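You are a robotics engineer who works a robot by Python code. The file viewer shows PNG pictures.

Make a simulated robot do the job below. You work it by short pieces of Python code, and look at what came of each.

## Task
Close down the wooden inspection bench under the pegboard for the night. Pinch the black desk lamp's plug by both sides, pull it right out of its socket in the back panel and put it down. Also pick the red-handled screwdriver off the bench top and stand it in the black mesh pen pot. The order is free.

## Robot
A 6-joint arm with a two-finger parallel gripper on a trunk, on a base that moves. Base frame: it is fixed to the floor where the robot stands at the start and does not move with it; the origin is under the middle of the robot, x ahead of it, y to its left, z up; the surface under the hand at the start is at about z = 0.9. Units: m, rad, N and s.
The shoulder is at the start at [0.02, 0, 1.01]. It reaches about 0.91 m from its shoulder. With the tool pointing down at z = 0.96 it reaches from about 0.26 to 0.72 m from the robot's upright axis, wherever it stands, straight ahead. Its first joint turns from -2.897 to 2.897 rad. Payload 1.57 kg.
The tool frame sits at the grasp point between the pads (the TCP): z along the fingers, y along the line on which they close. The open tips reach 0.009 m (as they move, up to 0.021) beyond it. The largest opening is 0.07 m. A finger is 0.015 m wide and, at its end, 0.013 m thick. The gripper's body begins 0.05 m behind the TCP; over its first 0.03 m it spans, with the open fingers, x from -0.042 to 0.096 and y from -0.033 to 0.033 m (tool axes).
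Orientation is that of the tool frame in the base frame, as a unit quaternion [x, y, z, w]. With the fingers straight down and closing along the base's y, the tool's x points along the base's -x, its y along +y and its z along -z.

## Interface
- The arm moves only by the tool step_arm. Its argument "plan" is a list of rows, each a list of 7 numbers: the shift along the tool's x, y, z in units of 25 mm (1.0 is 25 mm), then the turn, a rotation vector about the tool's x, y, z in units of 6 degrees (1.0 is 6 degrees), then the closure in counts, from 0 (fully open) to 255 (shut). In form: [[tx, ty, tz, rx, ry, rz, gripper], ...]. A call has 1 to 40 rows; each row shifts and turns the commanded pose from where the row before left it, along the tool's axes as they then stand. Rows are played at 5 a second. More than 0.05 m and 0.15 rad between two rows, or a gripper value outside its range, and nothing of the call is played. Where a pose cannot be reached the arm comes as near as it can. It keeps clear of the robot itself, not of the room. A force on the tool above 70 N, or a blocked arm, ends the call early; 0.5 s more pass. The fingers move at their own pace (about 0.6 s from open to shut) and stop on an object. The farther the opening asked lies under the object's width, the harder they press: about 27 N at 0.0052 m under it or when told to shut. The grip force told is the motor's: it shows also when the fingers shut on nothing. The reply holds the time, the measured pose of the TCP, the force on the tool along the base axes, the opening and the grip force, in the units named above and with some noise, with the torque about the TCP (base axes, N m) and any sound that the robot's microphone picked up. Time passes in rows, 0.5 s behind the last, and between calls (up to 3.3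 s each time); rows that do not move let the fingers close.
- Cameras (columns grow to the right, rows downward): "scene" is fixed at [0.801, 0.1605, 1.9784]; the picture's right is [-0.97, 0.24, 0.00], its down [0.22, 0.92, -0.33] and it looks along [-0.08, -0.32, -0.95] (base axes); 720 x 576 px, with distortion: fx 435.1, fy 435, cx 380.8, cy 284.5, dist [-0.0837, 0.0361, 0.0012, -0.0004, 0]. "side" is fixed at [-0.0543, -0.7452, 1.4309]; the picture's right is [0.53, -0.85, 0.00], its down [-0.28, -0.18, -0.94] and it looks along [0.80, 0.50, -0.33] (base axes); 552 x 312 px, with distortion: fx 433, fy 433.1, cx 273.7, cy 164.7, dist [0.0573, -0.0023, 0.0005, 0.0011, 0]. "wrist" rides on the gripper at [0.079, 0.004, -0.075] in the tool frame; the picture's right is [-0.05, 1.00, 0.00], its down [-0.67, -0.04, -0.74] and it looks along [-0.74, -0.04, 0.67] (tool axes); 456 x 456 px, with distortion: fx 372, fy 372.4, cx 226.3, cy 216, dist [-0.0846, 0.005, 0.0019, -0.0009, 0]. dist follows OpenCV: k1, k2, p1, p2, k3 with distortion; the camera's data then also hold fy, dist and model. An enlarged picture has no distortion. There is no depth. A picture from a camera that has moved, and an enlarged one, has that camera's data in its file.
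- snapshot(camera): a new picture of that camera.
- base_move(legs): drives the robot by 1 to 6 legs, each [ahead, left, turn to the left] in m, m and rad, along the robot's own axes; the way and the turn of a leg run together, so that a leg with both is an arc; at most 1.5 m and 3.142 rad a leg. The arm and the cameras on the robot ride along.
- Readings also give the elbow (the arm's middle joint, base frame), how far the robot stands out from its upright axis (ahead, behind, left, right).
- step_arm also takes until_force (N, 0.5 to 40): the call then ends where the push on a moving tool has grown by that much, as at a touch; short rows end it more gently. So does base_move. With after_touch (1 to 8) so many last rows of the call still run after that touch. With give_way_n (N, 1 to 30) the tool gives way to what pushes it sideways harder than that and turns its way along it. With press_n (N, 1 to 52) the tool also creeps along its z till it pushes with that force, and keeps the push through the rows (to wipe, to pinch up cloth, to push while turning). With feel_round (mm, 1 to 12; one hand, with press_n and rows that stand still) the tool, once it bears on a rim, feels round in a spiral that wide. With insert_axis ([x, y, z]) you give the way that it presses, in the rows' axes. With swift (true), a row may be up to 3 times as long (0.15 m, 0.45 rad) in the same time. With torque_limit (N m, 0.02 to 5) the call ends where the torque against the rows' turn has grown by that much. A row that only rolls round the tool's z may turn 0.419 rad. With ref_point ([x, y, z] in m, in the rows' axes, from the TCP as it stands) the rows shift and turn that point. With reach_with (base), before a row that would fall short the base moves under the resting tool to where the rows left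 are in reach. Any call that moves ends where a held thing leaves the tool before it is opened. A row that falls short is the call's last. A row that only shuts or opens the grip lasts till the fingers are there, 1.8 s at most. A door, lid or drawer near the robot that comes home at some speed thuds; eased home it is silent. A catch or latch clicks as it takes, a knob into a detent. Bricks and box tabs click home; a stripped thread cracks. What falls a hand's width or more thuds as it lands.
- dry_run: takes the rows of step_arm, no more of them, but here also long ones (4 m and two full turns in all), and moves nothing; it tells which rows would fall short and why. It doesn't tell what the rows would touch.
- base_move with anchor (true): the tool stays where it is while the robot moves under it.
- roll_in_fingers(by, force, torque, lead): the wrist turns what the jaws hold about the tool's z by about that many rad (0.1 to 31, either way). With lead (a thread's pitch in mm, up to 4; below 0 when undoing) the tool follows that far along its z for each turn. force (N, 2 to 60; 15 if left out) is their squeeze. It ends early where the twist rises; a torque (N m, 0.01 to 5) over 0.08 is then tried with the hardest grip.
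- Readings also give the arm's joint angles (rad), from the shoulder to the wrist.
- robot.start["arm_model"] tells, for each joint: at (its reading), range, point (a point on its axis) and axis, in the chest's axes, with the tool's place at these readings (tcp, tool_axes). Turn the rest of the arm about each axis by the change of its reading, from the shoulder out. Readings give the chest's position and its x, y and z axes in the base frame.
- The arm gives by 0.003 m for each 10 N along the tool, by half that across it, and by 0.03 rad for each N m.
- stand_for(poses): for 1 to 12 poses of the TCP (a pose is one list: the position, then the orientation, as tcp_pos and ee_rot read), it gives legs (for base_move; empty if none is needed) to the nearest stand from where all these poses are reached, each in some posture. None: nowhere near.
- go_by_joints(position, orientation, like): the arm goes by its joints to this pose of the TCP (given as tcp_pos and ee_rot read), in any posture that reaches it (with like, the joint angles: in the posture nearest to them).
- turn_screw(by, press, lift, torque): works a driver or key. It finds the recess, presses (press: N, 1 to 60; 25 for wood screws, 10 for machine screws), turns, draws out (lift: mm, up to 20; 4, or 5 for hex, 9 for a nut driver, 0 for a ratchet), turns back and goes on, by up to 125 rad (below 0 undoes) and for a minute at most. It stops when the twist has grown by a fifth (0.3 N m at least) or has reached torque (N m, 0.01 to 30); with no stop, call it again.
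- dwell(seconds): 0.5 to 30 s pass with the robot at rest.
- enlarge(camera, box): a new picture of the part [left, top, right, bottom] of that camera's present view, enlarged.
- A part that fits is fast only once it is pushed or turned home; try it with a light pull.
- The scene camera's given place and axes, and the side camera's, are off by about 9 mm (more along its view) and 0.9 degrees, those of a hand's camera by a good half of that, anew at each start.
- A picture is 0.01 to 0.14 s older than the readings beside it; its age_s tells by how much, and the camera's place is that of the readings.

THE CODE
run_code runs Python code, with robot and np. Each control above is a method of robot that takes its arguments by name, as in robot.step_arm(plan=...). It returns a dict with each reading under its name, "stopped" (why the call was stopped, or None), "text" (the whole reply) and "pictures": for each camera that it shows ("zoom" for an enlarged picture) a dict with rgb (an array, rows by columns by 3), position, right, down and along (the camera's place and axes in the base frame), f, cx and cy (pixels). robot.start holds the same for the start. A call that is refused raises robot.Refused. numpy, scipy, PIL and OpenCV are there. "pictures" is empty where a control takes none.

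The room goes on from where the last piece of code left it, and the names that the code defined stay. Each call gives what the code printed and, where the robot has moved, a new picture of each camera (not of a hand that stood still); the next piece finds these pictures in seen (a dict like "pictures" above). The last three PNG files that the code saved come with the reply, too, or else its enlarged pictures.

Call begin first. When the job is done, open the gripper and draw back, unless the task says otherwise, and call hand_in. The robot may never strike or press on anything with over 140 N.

Request:
begin()

```text
The code runs in /workdir/runs/start0.
time_s: 0.0
tcp_pos: [0.2689, -0.2991, 1.2248]
ee_rot: [0.0, 1.0, 0.0, 0.0]
force: [-0.1, 0.4, -0.2]
torque: [-0.03, -0.02, 0.02]
width: 0.0694
gripper_force: 0.1
joint angles: [0.874, -0.019, 0.0, 1.571, 0.0, 1.59, -0.874]
elbow: [0.0386, -0.0233, 1.3734]
robot x, y, heading: [0.0012, 0.0019, -0.002]
stands out: [0.366, 0.372, 0.321, 0.353]
chest position: [0.0002, 0.0005, 1.0096]
chest axes: [[1.0, 0.0, -0.0006], [0.0, 1.0, 0.0001], [0.0006, -0.0001, 1.0]]
at 0 s; pictures: scene, wrist, side
```

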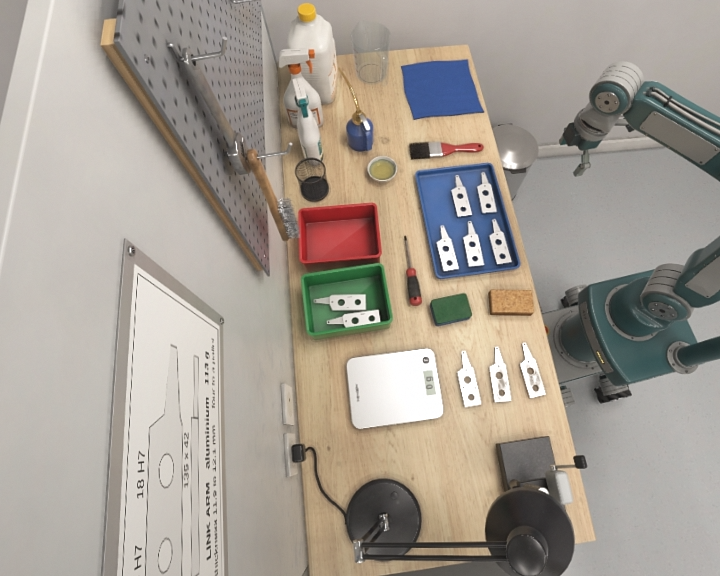

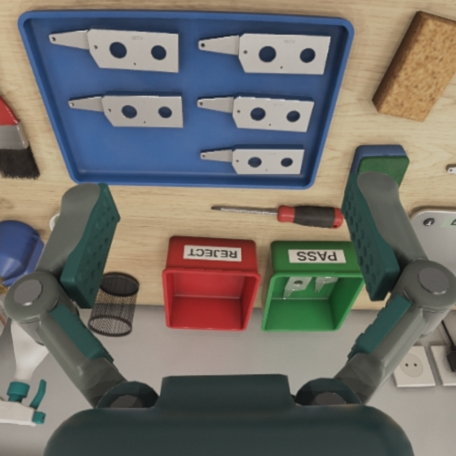

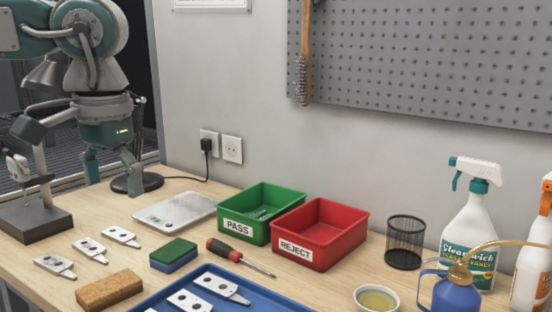

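```python
import numpy as np, cv2
from PIL import Image
print(robot.start.keys())
for k,v in robot.start.items():
    if k not in('pictures','text'): print(k,v)
for c,p in robot.start['pictures'].items():
    print(c,{k:v for k,v in p.items() if k!='rgb'})
a=robot.enlarge(camera='scene',box=[260,370,400,500])
print(a['text']); print({k:v for k,v in a['pictures']['zoom'].items() if k!='rgb'},a['pictures']['zoom']['rgb'].shape)
b=robot.enlarge(camera='side',box=[170,110,270,190])
c=robot.enlarge(camera='scene',box=[280,140,470,330])
```

```text
dict_keys(['stopped', 'text', 'time_s', 'tcp_pos', 'ee_rot', 'force', 'torque', 'width', 'gripper_force', 'joint angles', 'elbow', 'robot x, y, heading', 'stands out', 'chest position', 'chest axes', 'pictures', 'arm_model'])
stopped None
time_s 0.0
tcp_pos [0.2689, -0.2991, 1.2248]
ee_rot [0.0, 1.0, 0.0, 0.0]
force [-0.1, 0.4, -0.2]
torque [-0.03, -0.02, 0.02]
width 0.0694
gripper_force 0.1
joint angles [0.874, -0.019, 0.0, 1.571, 0.0, 1.59, -0.874]
elbow [0.0386, -0.0233, 1.3734]
robot x, y, heading [0.0012, 0.0019, -0.002]
stands out [0.366, 0.372, 0.321, 0.353]
chest position [0.0002, 0.0005, 1.0096]
chest axes [[1.0, 0.0, -0.0006], [0.0, 1.0, 0.0001], [0.0006, -0.0001, 1.0]]
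arm_model {'at': [0.87511, -0.0192, 0.0, 1.57132, 0.0, 1.5893, -0.87511], 'range': [[-2.86234, 2.86234], [-1.46608, 2.05949], [0.0, 0.0], [0.03491, 2.56563], [-2.86234, 2.86234], [-2.00713, 2.00713], [-3.00197, 3.00197]], 'point': [[0.0195, 0.0001, -0.1664], [0.0194, 0.0001, 0.0011], [0.018, 0.0017, 0.1098], [0.0392, -0.0237, 0.364], [0.1121, -0.111, 0.4042], [0.268, -0.2978, 0.4088], [0.268, -0.2978, 0.3388]], 'axis': [[0.0006, -0.0001, -1.0], [0.7676, 0.6409, 0.0003], [0.0, 0.0, 0.0], [0.7676, 0.6409, 0.0003], [0.6408, -0.7675, 0.0191], [0.7676, 0.6409, 0.0003], [0.0005, -0.0002, -1.0]], 'slides': [False, False, False, False, False, False, False], 'tcp': [0.2681, -0.2978, 0.2177], 'tool_axes': [[-1.0, 0.0, -0.0005], [0.0, 1.0, -0.0002], [0.0005, -0.0002, -1.0]]}
scene {'position': array([0.801 , 0.1605, 1.9784]), 'right': array([-0.9718,  0.2358,  0.    ]), 'down': array([ 0.2229,  0.9186, -0.3264]), 'along': array([-0.077 , -0.3172, -0.9452]), 'f': 435.1, 'cx': 380.8, 'cy': 284.5, 'fy': 435.0, 'dist': array([-0.0837,  0.0361,  0.0012, -0.0004,  0.    ]), 'model': 'radial', 'age_s': 0.087}
wrist {'position': array([ 0.1901, -0.2949,  1.3003]), 'right': array([5.440e-02, 9.985e-01, 9.000e-04]), 'down': array([ 0.665 , -0.0369,  0.7459]), 'along': array([ 0.7449, -0.0399, -0.666 ]), 'f': 372.0, 'cx': 226.3, 'cy': 216.0, 'fy': 372.4, 'dist': array([-0.0846,  0.005 ,  0.0019, -0.0009,  0.    ]), 'model': 'radial', 'age_s': 0.073}
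side {'position': array([-0.0543, -0.7452,  1.4309]), 'right': array([ 0.5287, -0.8488,  0.    ]), 'down': array([-0.2821, -0.1757, -0.9432]), 'along': array([ 0.8006,  0.4986, -0.3324]), 'f': 433.0, 'cx': 273.7, 'cy': 164.7, 'fy': 433.1, 'dist': array([ 0.0573, -0.0023,  0.0005,  0.0011,  0.    ]), 'model': 'radial', 'age_s': 0.099}
4.30 times; it has an f, cx and cy of its own
{'position': array([0.801 , 0.1605, 1.9784]), 'right': array([-0.9718,  0.2358,  0.    ]), 'down': array([ 0.2229,  0.9186, -0.3264]), 'along': array([-0.077 , -0.3172, -0.9452]), 'f': 1870.6, 'cx': 583.4, 'cy': -368.7, 'age_s': 0.087} (579, 720, 3)
at 0 s; pictures: 002_zoom.png, 003_zoom.png, 004_zoom.png
```

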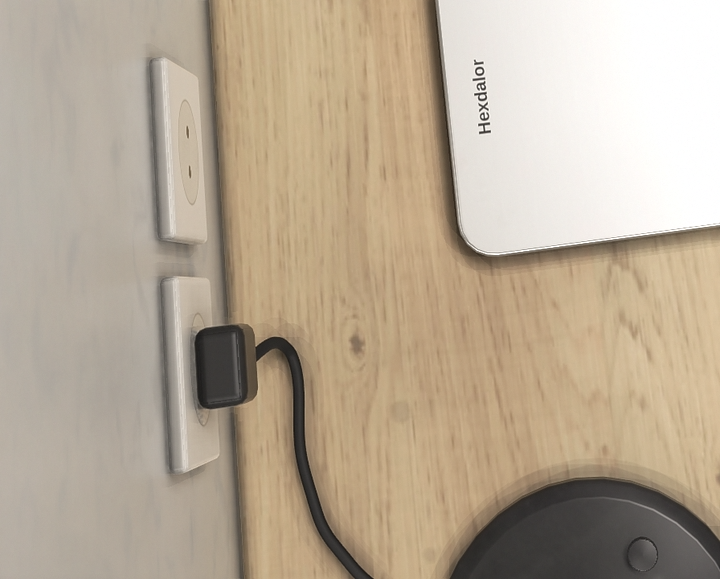

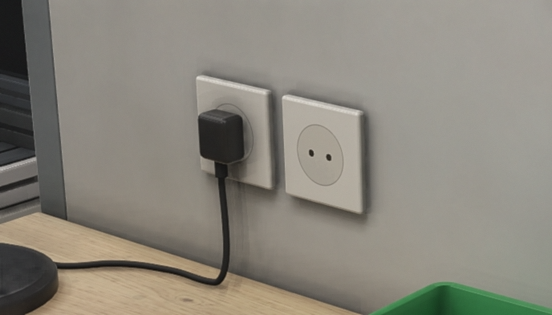

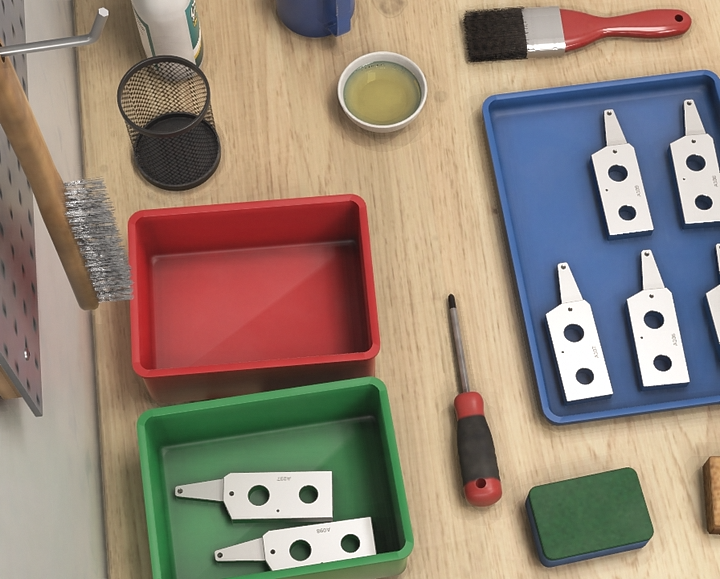

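```python
from scipy.spatial.transform import Rotation as Rot
np.set_printoptions(precision=4,suppress=True,linewidth=150)
def ray(p,u,v):
    fy=p.get('fy',p['f'])
    K=np.array([[p['f'],0,p['cx']],[0,fy,p['cy']],[0,0,1.]])
    if p.get('dist') is not None:
        x,y=cv2.undistortPointsIter(np.array([[[u,v]]],float),K,np.array(p['dist'],float),None,None,(3,50,1e-9))[0,0]
    else:
        x,y=(u-p['cx'])/p['f'],(v-p['cy'])/fy
    d=x*np.array(p['right'])+y*np.array(p['down'])+np.array(p['along'])
    return np.array(p['position']),d/np.linalg.norm(d)
def onz(p,u,v,z):
    o,d=ray(p,u,v); return o+d*(z-o[2])/d[2]
def onx(p,u,v,x):
    o,d=ray(p,u,v); return o+d*(x-o[0])/d[0]
def tri(*obs):
    A=np.zeros((3,3));b=np.zeros(3);R=[]
    for p,u,v in obs:
        o,d=ray(p,u,v);M=np.eye(3)-np.outer(d,d);A+=M;b+=M@o;R.append((o,M))
    X=np.linalg.solve(A,b)
    return X,[round(float(np.linalg.norm(M@(X-o))),4) for o,M in R]
def proj(p,X):
    X=np.array(X,float)-p['position']
    c=np.array([X@p['right'],X@p['down'],X@p['along']])
    fy=p.get('fy',p['f'])
    K=np.array([[p['f'],0,p['cx']],[0,fy,p['cy']],[0,0,1.]])
    D=np.array(p['dist'],float) if p.get('dist') is not None else np.zeros(5)
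    return cv2.projectPoints(c[None],np.zeros(3),np.zeros(3),K,D)[0][0,0]
S0=robot.start['pictures']; sc,wr,sd=S0['scene'],S0['wrist'],S0['side']
za,zb,zc=a['pictures']['zoom'],b['pictures']['zoom'],c['pictures']['zoom']
print('tip',tri((sc,405.5,236),(wr,212,208),(sd,276,277)))
print('butt',tri((sc,416,305),(wr,343,217),(sd,208,243)))
print('plug top',tri((za,222,366),(zb,221,117)))
print('sock R',tri((za,188,152),(zb,320,155)))
print('pot rim',tri((zc,164,96),(sd,406,222),(wr,111,324)))
print('pot base',tri((zc,177,150),(sd,403,258),(wr,119,285)))
print('lamp base',tri((sc,384,515),(sd,137,180)))
for n,(u,v) in dict(c1=(469,45),c2=(595,541),c3=(308,574),c4=(280,55),scale1=(347,359),scale2=(353,430),scale3=(443,417),lamp=(384,516)).items(): print(n,onz(sc,u,v,0.9))
d=robot.enlarge(camera='scene',box=[330,400,620,576])
e=robot.enlarge(camera='side',box=[0,0,250,250])
f=robot.enlarge(camera='side',box=[340,130,552,312])
```

```text
tip (array([ 0.616 , -0.3321,  0.8993]), [0.0094, 0.0084, 0.0024])
butt (array([ 0.6408, -0.1273,  0.908 ]), [0.0041, 0.0044, 0.0013])
plug top (array([0.976 , 0.1571, 1.0399]), [0.0023, 0.0023])
sock R (array([0.9778, 0.0565, 1.0232]), [0.0018, 0.0018])
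pot rim (array([ 0.8267, -0.5373,  0.9914]), [0.0092, 0.004, 0.0084])
pot base (array([ 0.8286, -0.5384,  0.903 ]), [0.01, 0.002, 0.0093])
lamp base (array([0.8345, 0.3334, 0.9111]), [0.0011, 0.0011])
c1 [ 0.2253 -0.9577  0.9   ]
c2 [0.3885 0.5048 0.9   ]
c3 [1.0257 0.4118 0.9   ]
c4 [ 0.8476 -1.0624  0.9   ]
scale1 [ 0.8408 -0.0311  0.9   ]
scale2 [0.8631 0.1374 0.9   ]
scale3 [0.6476 0.1594 0.9   ]
lamp [0.8361 0.3365 0.9   ]
at 0 s; pictures: 005_zoom.png, 006_zoom.png, 007_zoom.png
```

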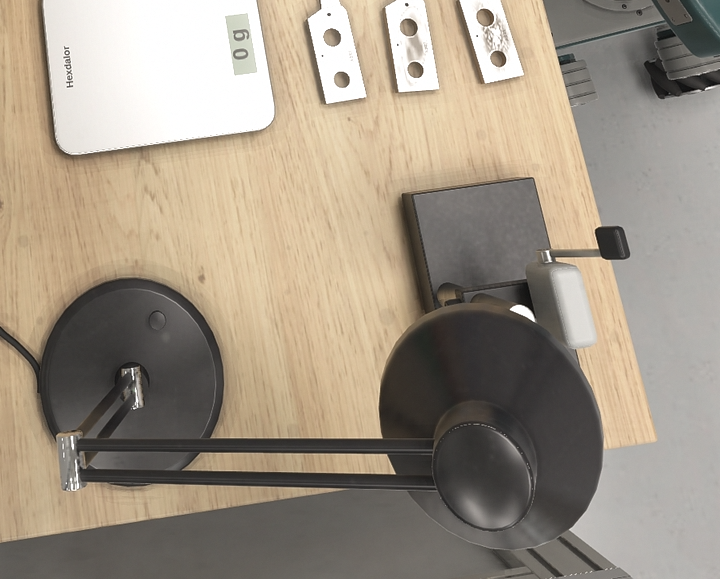

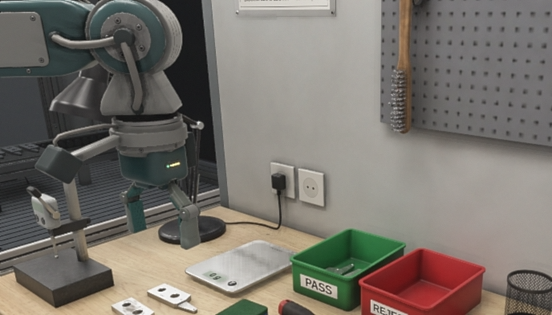

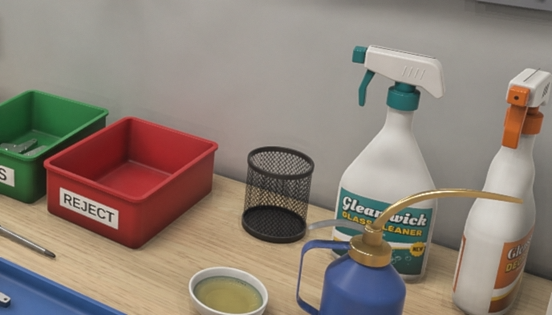

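```python
cur=robot.start
def pose(r=None):
    r=r or cur
    return np.array(r['tcp_pos'],float),Rot.from_quat(r['ee_rot'])
def brief(r):
    for k in ['stopped','time_s','tcp_pos','ee_rot','force','torque','width','gripper_force','joint angles','elbow','robot x, y, heading']:
        if k in r: print(k,r[k],end=' | ')
    print()
    ex=[l for l in r['text'].split('\n') if not any(l.startswith(k) for k in ['time_s','tcp_pos','ee_rot','force:','torque','width','gripper_force','joint angles','elbow','robot x','stands out','chest'])]
    if ex: print('  >>',ex)
def rows_to(p0,R0,p1,R1,g,step=0.025,astep=0.1,n=None):
    rv=(R0.inv()*R1).as_rotvec()
    if n is None: n=int(max(1,np.ceil(np.linalg.norm(p1-p0)/step),np.ceil(np.linalg.norm(rv)/astep)))
    rows=[];R=R0;dp=(p1-p0)/n
    for i in range(n):
        t=R.inv().apply(dp)/0.025
        rows.append([*map(float,t),*map(float,rv/n/np.radians(6)),int(g)])
        R=R*Rot.from_rotvec(rv/n)
    return rows
G=0
def goto(p1,R1=None,g=None,step=0.025,astep=0.1,quiet=False,**kw):
    global cur,G
    p0,R0=pose()
    if R1 is None:R1=R0
    if g is not None: G=g
    rows=rows_to(p0,R0,np.array(p1,float),R1,G,step,astep)
    for i in range(0,len(rows),40):
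        cur=robot.step_arm(plan=rows[i:i+40],**kw)
        if cur['stopped']: break
    if not quiet or cur['stopped']: brief(cur)
    return cur
def dry(*wps,start=None):
    p0,R0=start or pose();rows=[]
    for p1,R1 in wps:
        p1=np.array(p1,float)
        rows+=rows_to(p0,R0,p1,R1,G,0.06,0.2);p0,R0=p1,R1
    r=robot.dry_run(plan=rows);print(len(rows),'rows:',r['text']);return r
def mkR(z,x):
    z=np.array(z,float);z/=np.linalg.norm(z);x=np.array(x,float);x-=z*(x@z);x/=np.linalg.norm(x)
    return Rot.from_matrix(np.c_[x,np.cross(z,x),z])
def look(yaw,pitch):
    # tool z points along heading yaw (deg), pitch deg below level; camera underneath
    y,p=np.radians(yaw),np.radians(pitch);h=np.array([np.cos(y),np.sin(y),0])
    return mkR(h*np.cos(p)+[0,0,-np.sin(p)],-h*np.sin(p)+[0,0,-np.cos(p)])
AM=robot.start['arm_model']
def fk(q):
    pts=[np.array(x,float) for x in AM['point']]+[np.array(AM['tcp'],float)]
    ax=[np.array(x,float) for x in AM['axis']];T=np.array(AM['tool_axes'],float).T
    for i in range(7):
        if np.linalg.norm(ax[i])<.5: continue
        r=Rot.from_rotvec(ax[i]/np.linalg.norm(ax[i])*(q[i]-AM['at'][i]))
        for j in range(i+1,8): pts[j]=pts[i]+r.apply(pts[j]-pts[i])
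        for j in range(i+1,7): ax[j]=r.apply(ax[j])
        T=r.as_matrix()@T
    return np.array(pts),T
g1=robot.enlarge(camera='scene',box=[500,220,720,440])
g2=robot.enlarge(camera='scene',box=[100,0,400,300])
g3=robot.enlarge(camera='side',box=[260,0,552,165])
print('brush bottom',tri((sc,287,238),(sd,302,105)))
print('pegboard corner',tri((sc,268,275),(sd,287,99)))
print('spray top',tri((sc,303,97),(sd,475,160)))
print(robot.stand_for(poses=[[0.965,0.157,1.02,*look(-6.6,25).as_quat()]])['text'])
```

```text
brush bottom (array([ 0.8946, -0.2357,  1.2099]), [0.0019, 0.0019])
pegboard corner (array([ 0.9415, -0.1663,  1.2111]), [0.0005, 0.0005])
spray top (array([ 0.8071, -0.6431,  1.1547]), [0.0145, 0.0145])
legs: [[0.15, 0.375, 0.0], [0.0, 0.0, -0.262]]
at 0 s; pictures: scene, wrist, side, 008_zoom.png, 009_zoom.png, 010_zoom.png
```

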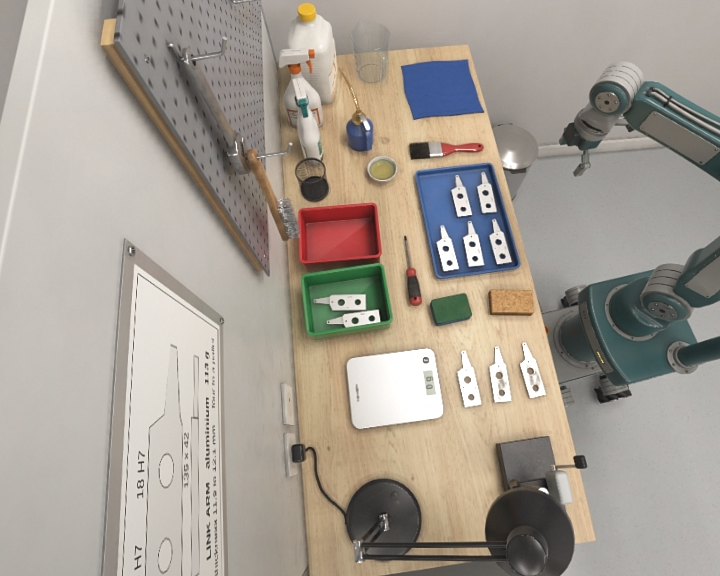

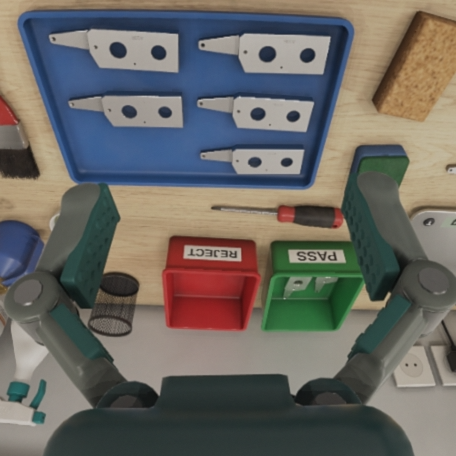

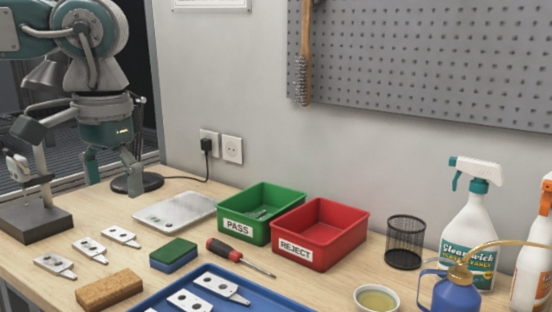

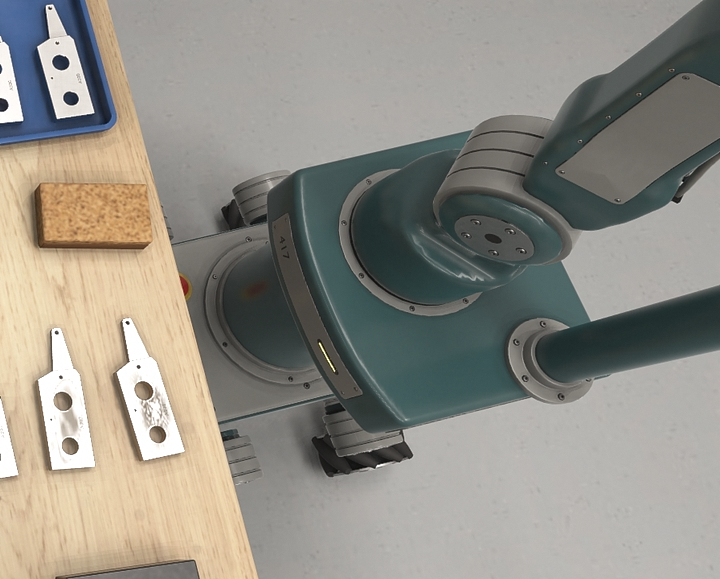

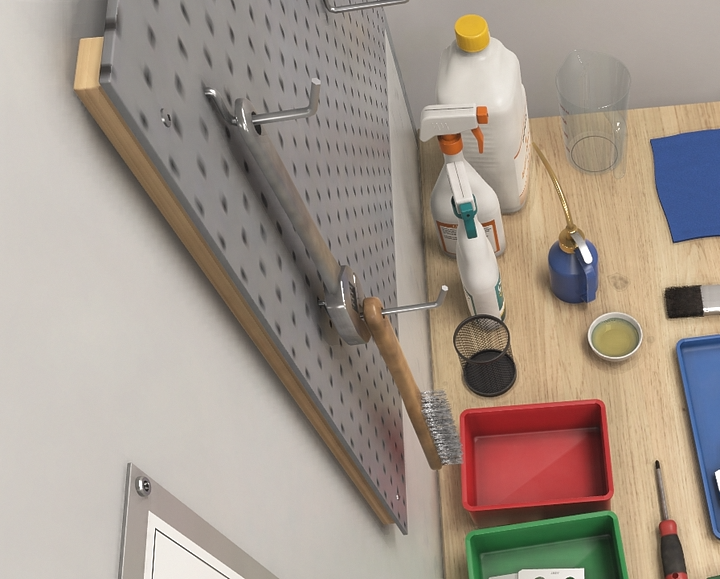

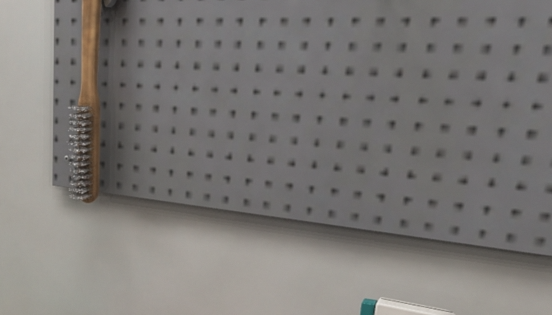

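```python
pg=g1['pictures']['zoom']
for uv in [(270,200),(300,320),(365,428),(590,375)]: print(onz(pg,*uv,0.83))
views=[]
def grab(tag=''):
    global cur
    cur=robot.dwell(seconds=0.5)
    s=robot.snapshot(camera='wrist')
    p=dict(s['pictures']['wrist']); p['tcp']=np.array(cur['tcp_pos']);p['R']=Rot.from_quat(cur['ee_rot']);p['tag']=tag
    views.append(p);return p
def sheet(ps,name,cols=3):
    ims=[p['rgb'] if isinstance(p,dict) else p for p in ps]
    while len(ims)%cols: ims.append(np.zeros_like(ims[0]))
    Image.fromarray(np.vstack([np.hstack(ims[i:i+cols]) for i in range(0,len(ims),cols)]).astype(np.uint8)).save(name)
W=[((0.45,-0.25,1.17),look(-5,100)),((0.50,-0.15,1.13),look(-40,105)),((0.58,-0.08,1.13),look(-80,100)),((0.56,-0.33,1.15),look(-35,85)),((0.48,-0.33,1.15),look(30,100)),((0.50,-0.08,1.15),look(20,75))]
dry(*W)
```

```text
[ 0.1733 -0.0597  0.83  ]
[0.1934 0.0725 0.83  ]
[0.1724 0.1928 0.83  ]
[-0.0777  0.1979  0.83  ]
28 rows: every row is in reach
at 0 s; pictures: scene, wrist, side
```

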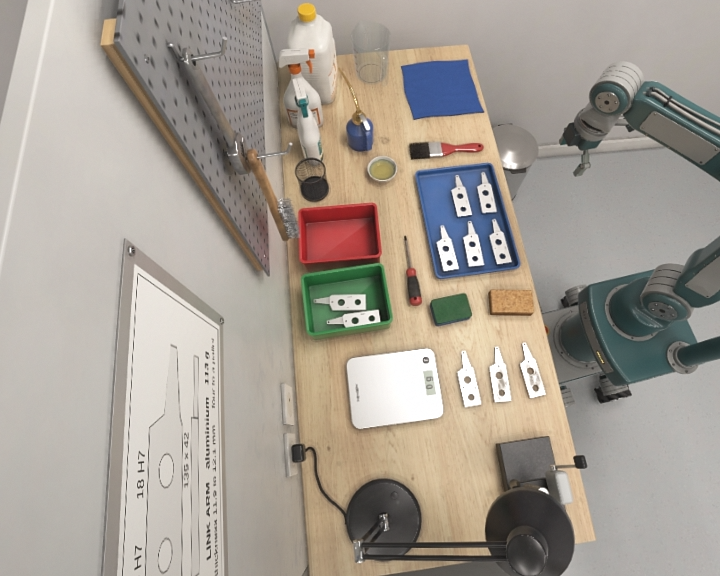

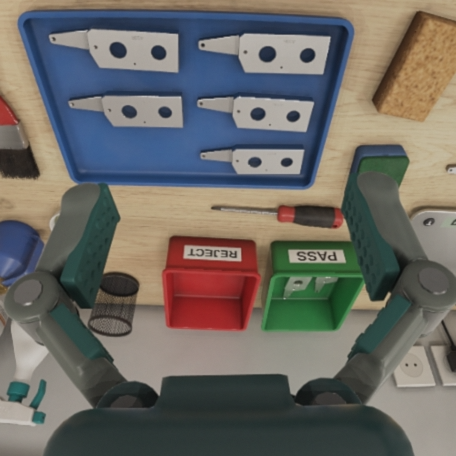

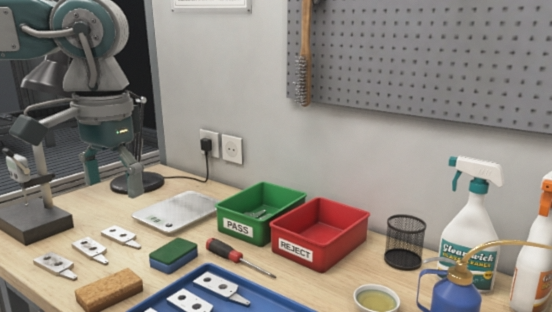

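```python
grab('start')
for p,R in W:
    goto(p,R,quiet=True); grab()
    print(cur['tcp_pos'],cur['joint angles'],cur['force'])
sheet(views[1:7],'s1.png')
```

```text
[0.4504, -0.2491, 1.1724] [0.499, 0.37, 0.0, 1.229, -0.07, 1.7, -0.414] [-0.8, -1.2, 0.1]
[0.4989, -0.1491, 1.1301] [0.339, 0.433, 0.0, 1.26, 0.096, 1.693, 0.356] [-1.0, 0.0, 0.9]
[0.5804, -0.0811, 1.1304] [0.197, 0.531, 0.0, 1.096, 0.159, 1.576, 1.194] [-0.9, 0.1, -0.3]
[0.5592, -0.3288, 1.1495] [0.546, 0.705, 0.0, 0.747, -0.003, 1.604, 0.07] [0.1, 0.1, 0.1]
[0.4812, -0.3307, 1.1496] [0.569, 0.552, 0.0, 1.011, -0.157, 1.658, -1.105] [-1.6, 0.3, 0.1]
[0.5013, -0.0793, 1.1498] [0.22, 0.131, 0.0, 1.625, 0.15, 1.169, -0.614] [0.7, 0.3, 0.1]
at 20 s; pictures: scene, wrist, side, s1.png
```

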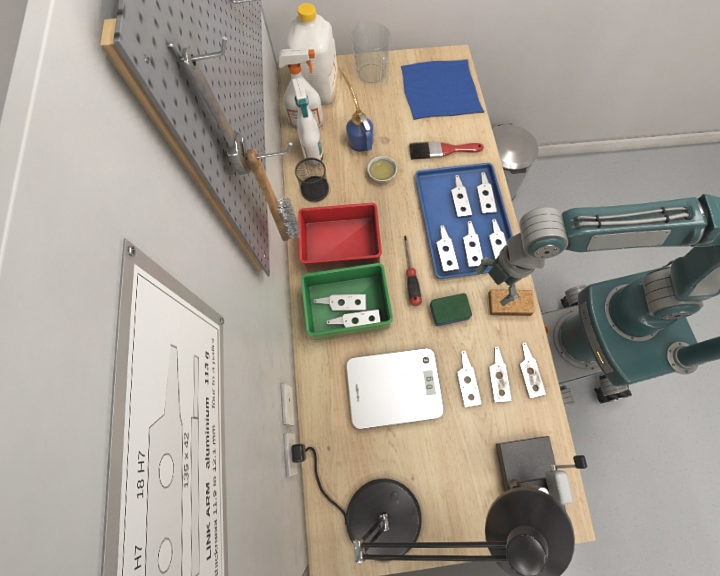

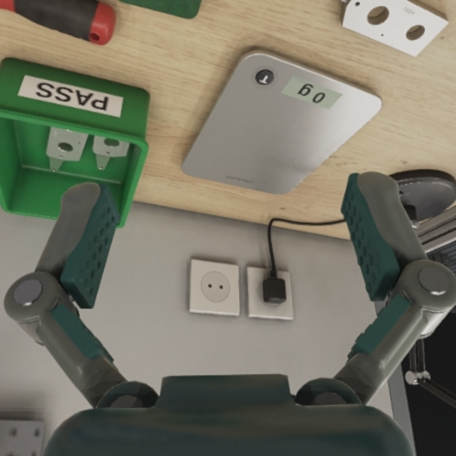

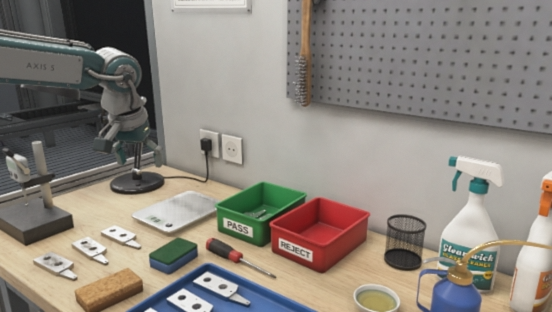

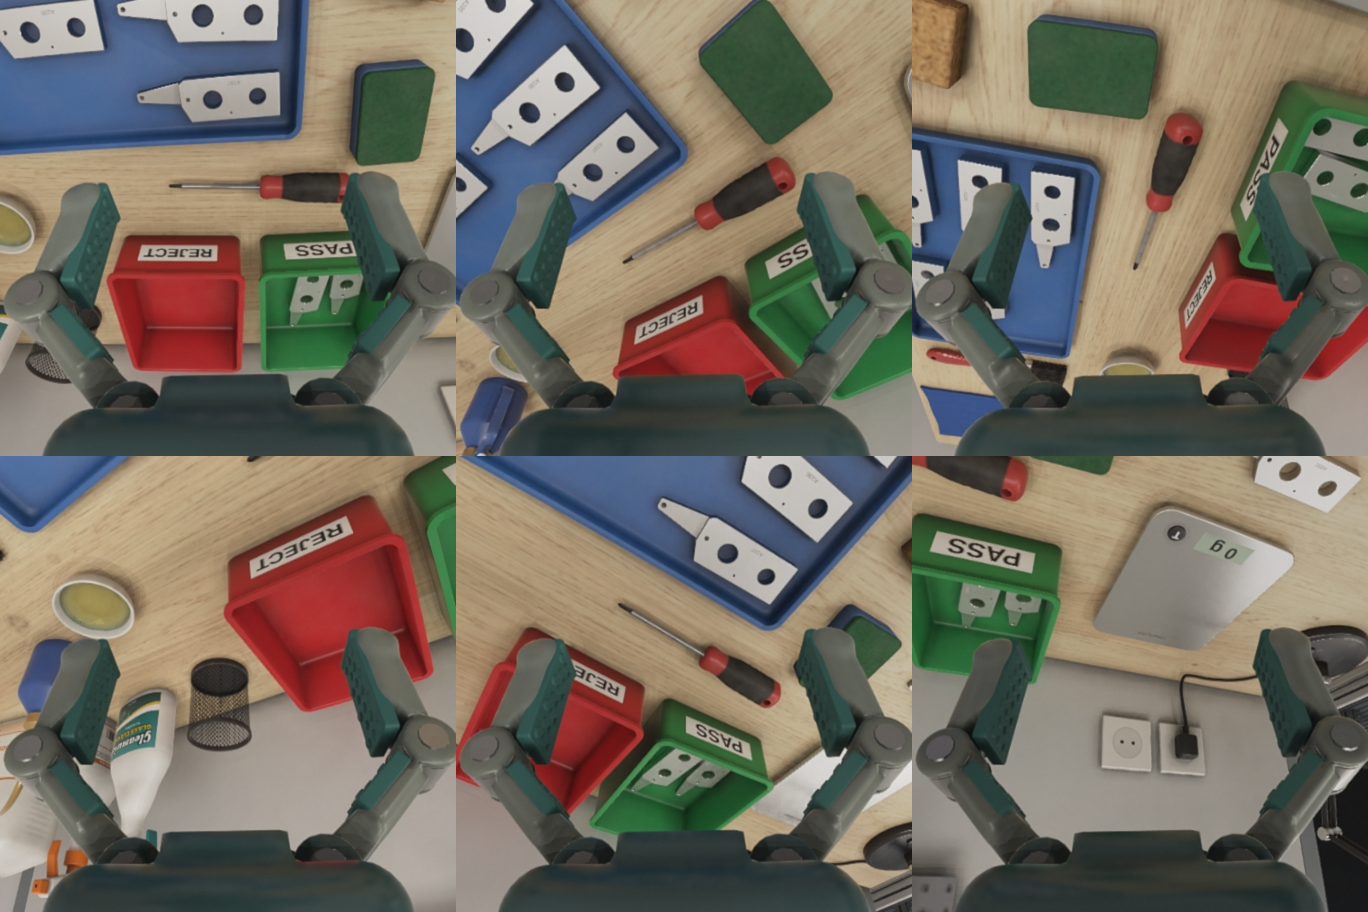

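```python
from scipy.optimize import least_squares
sift=cv2.SIFT_create(contrastThreshold=0.012)
gm=np.ones((456,456),np.uint8)*255
cv2.fillPoly(gm,[np.array([(60,178),(125,178),(122,230),(100,305),(125,375),(160,380),(160,368),(295,368),(295,380),(335,365),(362,300),(335,215),(345,165),(402,168),(430,255),(456,260),(456,456),(0,456),(0,280),(35,260)])],0)
def feats(p,mask=None):
    g=cv2.cvtColor(p['rgb'],cv2.COLOR_RGB2GRAY); g=cv2.resize(g,None,fx=2,fy=2,interpolation=cv2.INTER_CUBIC)
    m=None if mask is None else cv2.resize(mask,None,fx=2,fy=2,interpolation=cv2.INTER_NEAREST)
    k,d=sift.detectAndCompute(g,m)
    pts=(np.array([x.pt for x in k])+0.5)/2-0.5-0.125
    K=np.array([[p['f'],0,p['cx']],[0,p.get('fy',p['f']),p['cy']],[0,0,1.]])
    D=np.array(p['dist'],float) if p.get('dist') is not None else np.zeros(5)
    n=cv2.undistortPointsIter(pts[:,None],K,D,None,None,(3,50,1e-9))[:,0]
    p['kp'],p['n'],p['des']=pts,np.c_[n,np.ones(len(n))],np.sqrt(d/d.sum(1,keepdims=True)).astype(np.float32)
def CR(p):
    M=np.c_[p['right'],p['down'],p['along']];u,_,vt=np.linalg.svd(M);return u@vt
def epi(o1,d1,o2,d2):
    n=np.cross(d1,d2);nn=np.linalg.norm(n,axis=1);b=o2-o1
    dist=(n@b)/nn
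    t1=np.einsum('ij,ij->i',np.cross(b,d2),n)/nn**2;t2=np.einsum('ij,ij->i',np.cross(b,d1),n)/nn**2
    return dist/np.sqrt(t1**2+t2**2)*372,t1,t2,o1+d1*t1[:,None]
def match(p,q,th=10):
    m=cv2.BFMatcher().knnMatch(p['des'],q['des'],k=2)
    ij=np.array([(x.queryIdx,x.trainIdx) for x,y in m if x.distance<0.75*y.distance])
    if len(ij)==0: return ij
    e,t1,t2,X=epi(p['position'],p['n'][ij[:,0]]@CR(p).T,q['position'],q['n'][ij[:,1]]@CR(q).T)
    return ij[(abs(e)<th)&(t1>0)&(t2>0)&(X[:,2]>0.87)&(X[:,2]<1.02)]
for p in views: feats(p,gm)
zs=robot.enlarge(camera='scene',box=[280,140,520,440])['pictures']['zoom']; zs=dict(zs); feats(zs)
allv=views+[zs]
M={}
for i in range(len(allv)):
    for j in range(i+1,len(allv)):
        ij=match(allv[i],allv[j],10 if j<len(views) else 16)
        if len(ij)>=6: M[i,j]=ij
print({k:len(v) for k,v in M.items()})
def camp(p,x):
    R=CR(p); return p['position']+R@x[:3], R@Rot.from_rotvec(x[3:6]).as_matrix()
def res(x,ret=False):
    cs=[camp(p,x[:6]) for p in views]+[camp(zs,x[6:12])];out=[];Xs=[]
    for (i,j),ij in M.items():
        e,t1,t2,X=epi(cs[i][0],allv[i]['n'][ij[:,0]]@cs[i][1].T,cs[j][0],allv[j]['n'][ij[:,1]]@cs[j][1].T);out.append(e);Xs.append(X)
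    if ret: return np.concatenate(out),np.vstack(Xs)
    return np.concatenate(out+[x[:3]/0.005,x[3:6]/0.01,x[6:9]/0.009,x[9:12]/0.016])
sol=least_squares(res,np.zeros(12),loss='soft_l1',f_scale=0.5,x_scale=0.01)
print(sol.x, np.median(abs(res(np.zeros(12)))),np.median(abs(res(sol.x))))
e,X=res(sol.x,True);print(np.histogram(X[abs(e)<1,2],bins=np.arange(0.88,0.94,0.002)))
```

```text
{(0, 1): 85, (0, 2): 25, (0, 3): 19, (0, 4): 24, (0, 5): 54, (0, 6): 26, (0, 7): 64, (1, 2): 92, (1, 3): 30, (1, 4): 71, (1, 5): 137, (1, 6): 35, (1, 7): 23, (2, 3): 78, (2, 4): 47, (2, 5): 52, (2, 6): 52, (2, 7): 38, (3, 4): 24, (3, 5): 30, (3, 6): 17, (3, 7): 49, (4, 5): 84, (4, 7): 60, (5, 6): 11, (5, 7): 36, (6, 7): 27}
[-0.0003 -0.0031  0.0023 -0.0018 -0.0005 -0.0025 -0.002  -0.0084  0.0012  0.0104  0.0077 -0.0089] 0.4638375175305218 0.18113175605469006
(array([  0,   0,   0,   0,   0,   0,   2,   2,   5,  28, 270, 260,  56,  11,   8,  15,  17,  33,  55,  24,   9,   6,   9,  10,  75,  25,  47,  32,
        37]), array([0.88 , 0.882, 0.884, 0.886, 0.888, 0.89 , 0.892, 0.894, 0.896, 0.898, 0.9  , 0.902, 0.904, 0.906, 0.908, 0.91 , 0.912, 0.914, 0.916, 0.918,
       0.92 , 0.922, 0.924, 0.926, 0.928, 0.93 , 0.932, 0.934, 0.936, 0.938]))
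at 20 s; pictures: 036_zoom.png
```

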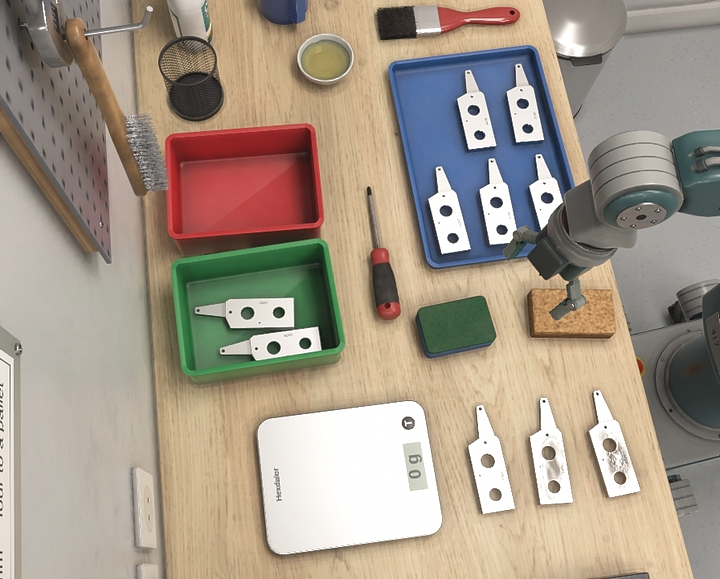

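```python
XW,XS=sol.x[:6].copy(),sol.x[6:12].copy()
def fix(p,x):
    q=dict(p);o,R=camp(p,x);q['position']=o;q['right'],q['down'],q['along']=R.T;return q
V=[fix(p,XW) for p in views]; scf=fix(sc,XS); zcf=fix(zc,XS); zaf=fix(za,XS)
tip,_=r_=tri((V[1],170,186),(V[2],623.5-456,262.5),(V[3],1135.5-912,269.5),(V[5],619-456,604-456),(zcf,451,294));print('tip',r_)
neck,_=r_=tri((V[1],261,186),(V[2],699-456,221),(V[3],1158-912,208),(V[5],703-456,654-456),(zcf,467,396));print('neck',r_)
butt,_=r_=tri((V[2],792-456,168),(V[3],1186-912,117),(V[5],779-456,699-456),(zcf,484,503),(V[0],343,217));print('butt',r_)
print('pot rim',tri((zcf,164,96),(V[4],219.5,735-456),(V[0],111,325)))
print('pot base',tri((zcf,177,150),(V[4],219.5,678-456),(V[0],119,285)))
print('plug',tri((zaf,226,366),(V[6],274,287)))
print('sock',tri((zaf,188,152),(V[6],215,286)))
def crop(p,box,s=4):
    l,t,r,b=box;return cv2.resize(p['rgb'][t:b,l:r],None,fx=s,fy=s,interpolation=cv2.INTER_CUBIC)
sheet([crop(V[3],(180,100,330,280)),crop(V[4],(150,150,300,330))],'s2.png',2)
h=robot.enlarge(camera='side',box=[0,0,180,250])
```

```text
tip (array([ 0.6059, -0.3401,  0.9087]), [0.0002, 0.0004, 0.0017, 0.0005, 0.0009])
neck (array([ 0.617 , -0.2397,  0.9143]), [0.0015, 0.0008, 0.0022, 0.001, 0.0008])
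butt (array([ 0.6265, -0.1381,  0.9201]), [0.001, 0.0008, 0.0029, 0.0022, 0.0025])
pot rim (array([ 0.8193, -0.5432,  0.9958]), [0.0006, 0.0008, 0.001])
pot base (array([ 0.8194, -0.5438,  0.9085]), [0.0002, 0.0007, 0.0005])
plug (array([0.9633, 0.1445, 1.0244]), [0.0003, 0.0003])
sock (array([0.9643, 0.0435, 1.0299]), [0.0001, 0.0001])
at 20 s; pictures: s2.png
```

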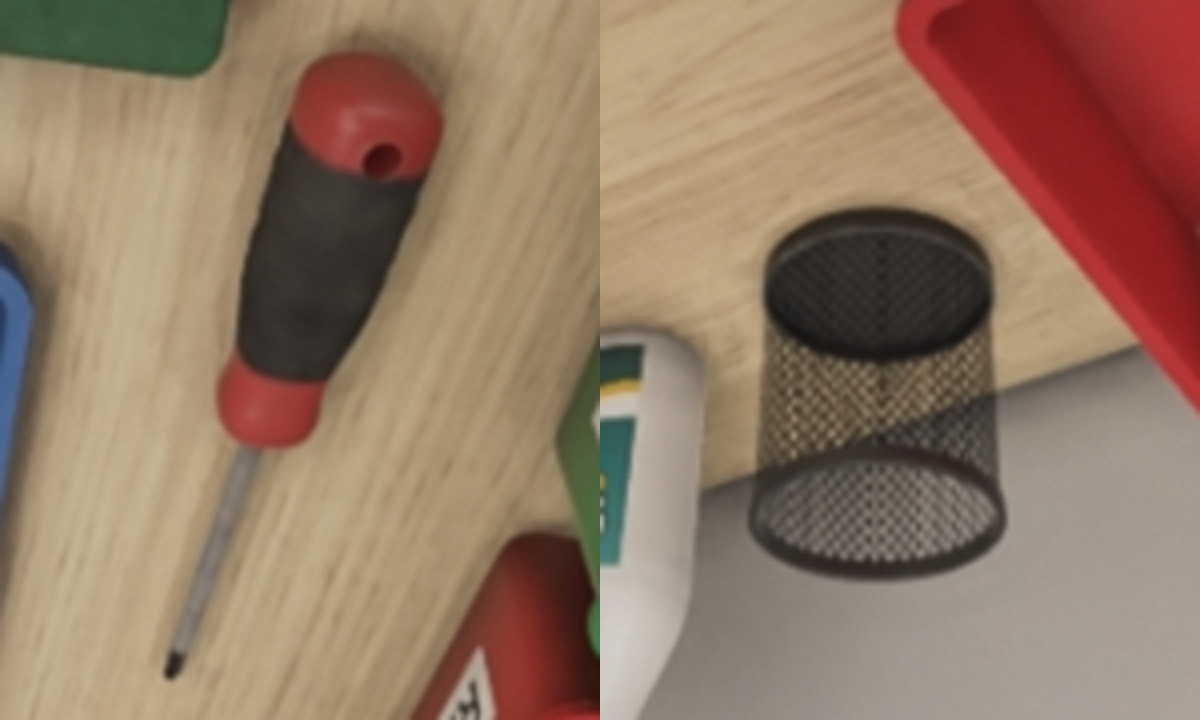

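```python
print('bin',onz(scf,515,148,0.3),onz(scf,515,148,0.6))
for uv in [(385,380),(413,548),(367,200),(380,352)]: print('binrim',onz(zcf,*uv,0.97))
for uv in [(527,490),(633,468),(546,565)]: print('sponge',onz(zcf,*uv,0.93))
for uv in [(469,45),(595,541),(540,310)]: print('edge',onz(scf,*uv,0.902))
print('pot dia',np.linalg.norm(onz(zcf,117,96,0.996)-onz(zcf,211,96,0.996)))
W2=[((0.30,-0.35,1.18),look(0,85)),((0.08,-0.48,1.10),look(10,80)),((0.08,-0.48,0.82),look(15,72))]
r=dry(*W2)
if 'every row' in r['text']:
    for p,R in W2: goto(p,R,quiet=True)
    brief(cur)
```

```text
bin [-0.1291 -0.951   0.3   ] [ 0.037  -0.7541  0.6   ]
binrim [ 0.6894 -0.2478  0.97  ]
binrim [ 0.7012 -0.1022  0.97  ]
binrim [ 0.6653 -0.4171  0.97  ]
binrim [ 0.6876 -0.2734  0.97  ]
sponge [ 0.5918 -0.1394  0.93  ]
sponge [ 0.499  -0.1378  0.93  ]
sponge [ 0.5938 -0.0733  0.93  ]
edge [ 0.2101 -0.9944  0.902 ]
edge [0.3722 0.4861 0.902 ]
edge [ 0.3121 -0.057   0.902 ]
pot dia 0.0825057613539057
16 rows: every row is in reach
stopped None | time_s 29.7 | tcp_pos [0.0812, -0.4797, 0.8205] | ee_rot [-0.132, 0.979, 0.022, 0.153] | force [-0.9, 0.2, 0.0] | torque [0.0, -0.01, 0.0] | width 0.0694 | gripper_force 0.1 | joint angles [1.56, 0.665, 0.0, 1.85, 0.445, 0.757, -2.173] | elbow [0.0219, -0.2535, 1.2695] | robot x, y, heading [0.0012, 0.0019, -0.002] | 
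  >> ["joints allow a turn about the tool's z of: [5.061, -0.698]"]
at 30 s; pictures: scene, wrist, side
```

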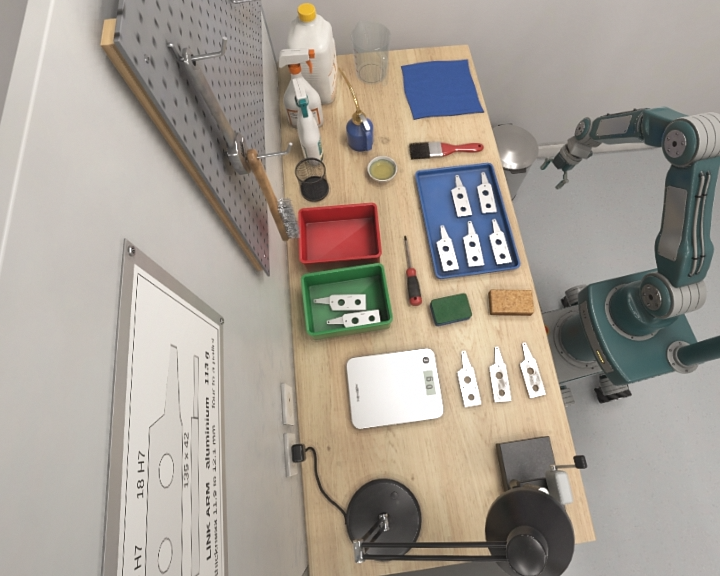

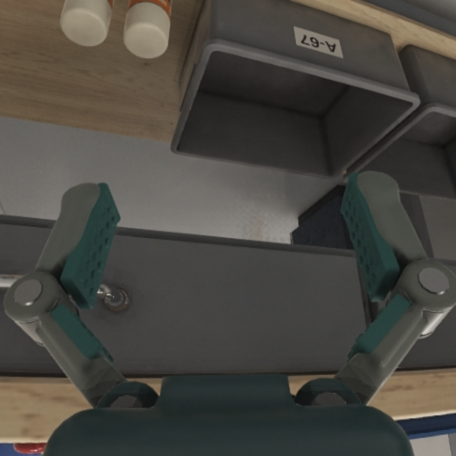

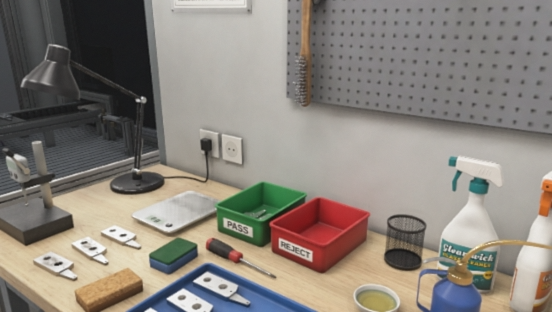

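```python
U=[fix(grab(),XW)]
for p,R in [((0.08,-0.48,0.80),look(25,98)),((0.08,-0.38,0.78),look(40,92)),((0.05,-0.55,0.72),look(25,85))]:
    r=dry((p,R))
    if 'every row' in r['text']:
        goto(p,R,quiet=True);U.append(fix(grab(),XW))
sheet([cv2.resize(u['rgb'],None,fx=1.5,fy=1.5,interpolation=cv2.INTER_CUBIC) for u in U],'s3.png',2)
```

```text
3 rows: every row is in reach
2 rows: every row is in reach
4 rows: every row is in reach
at 37 s; pictures: scene, wrist, side, s3.png
```

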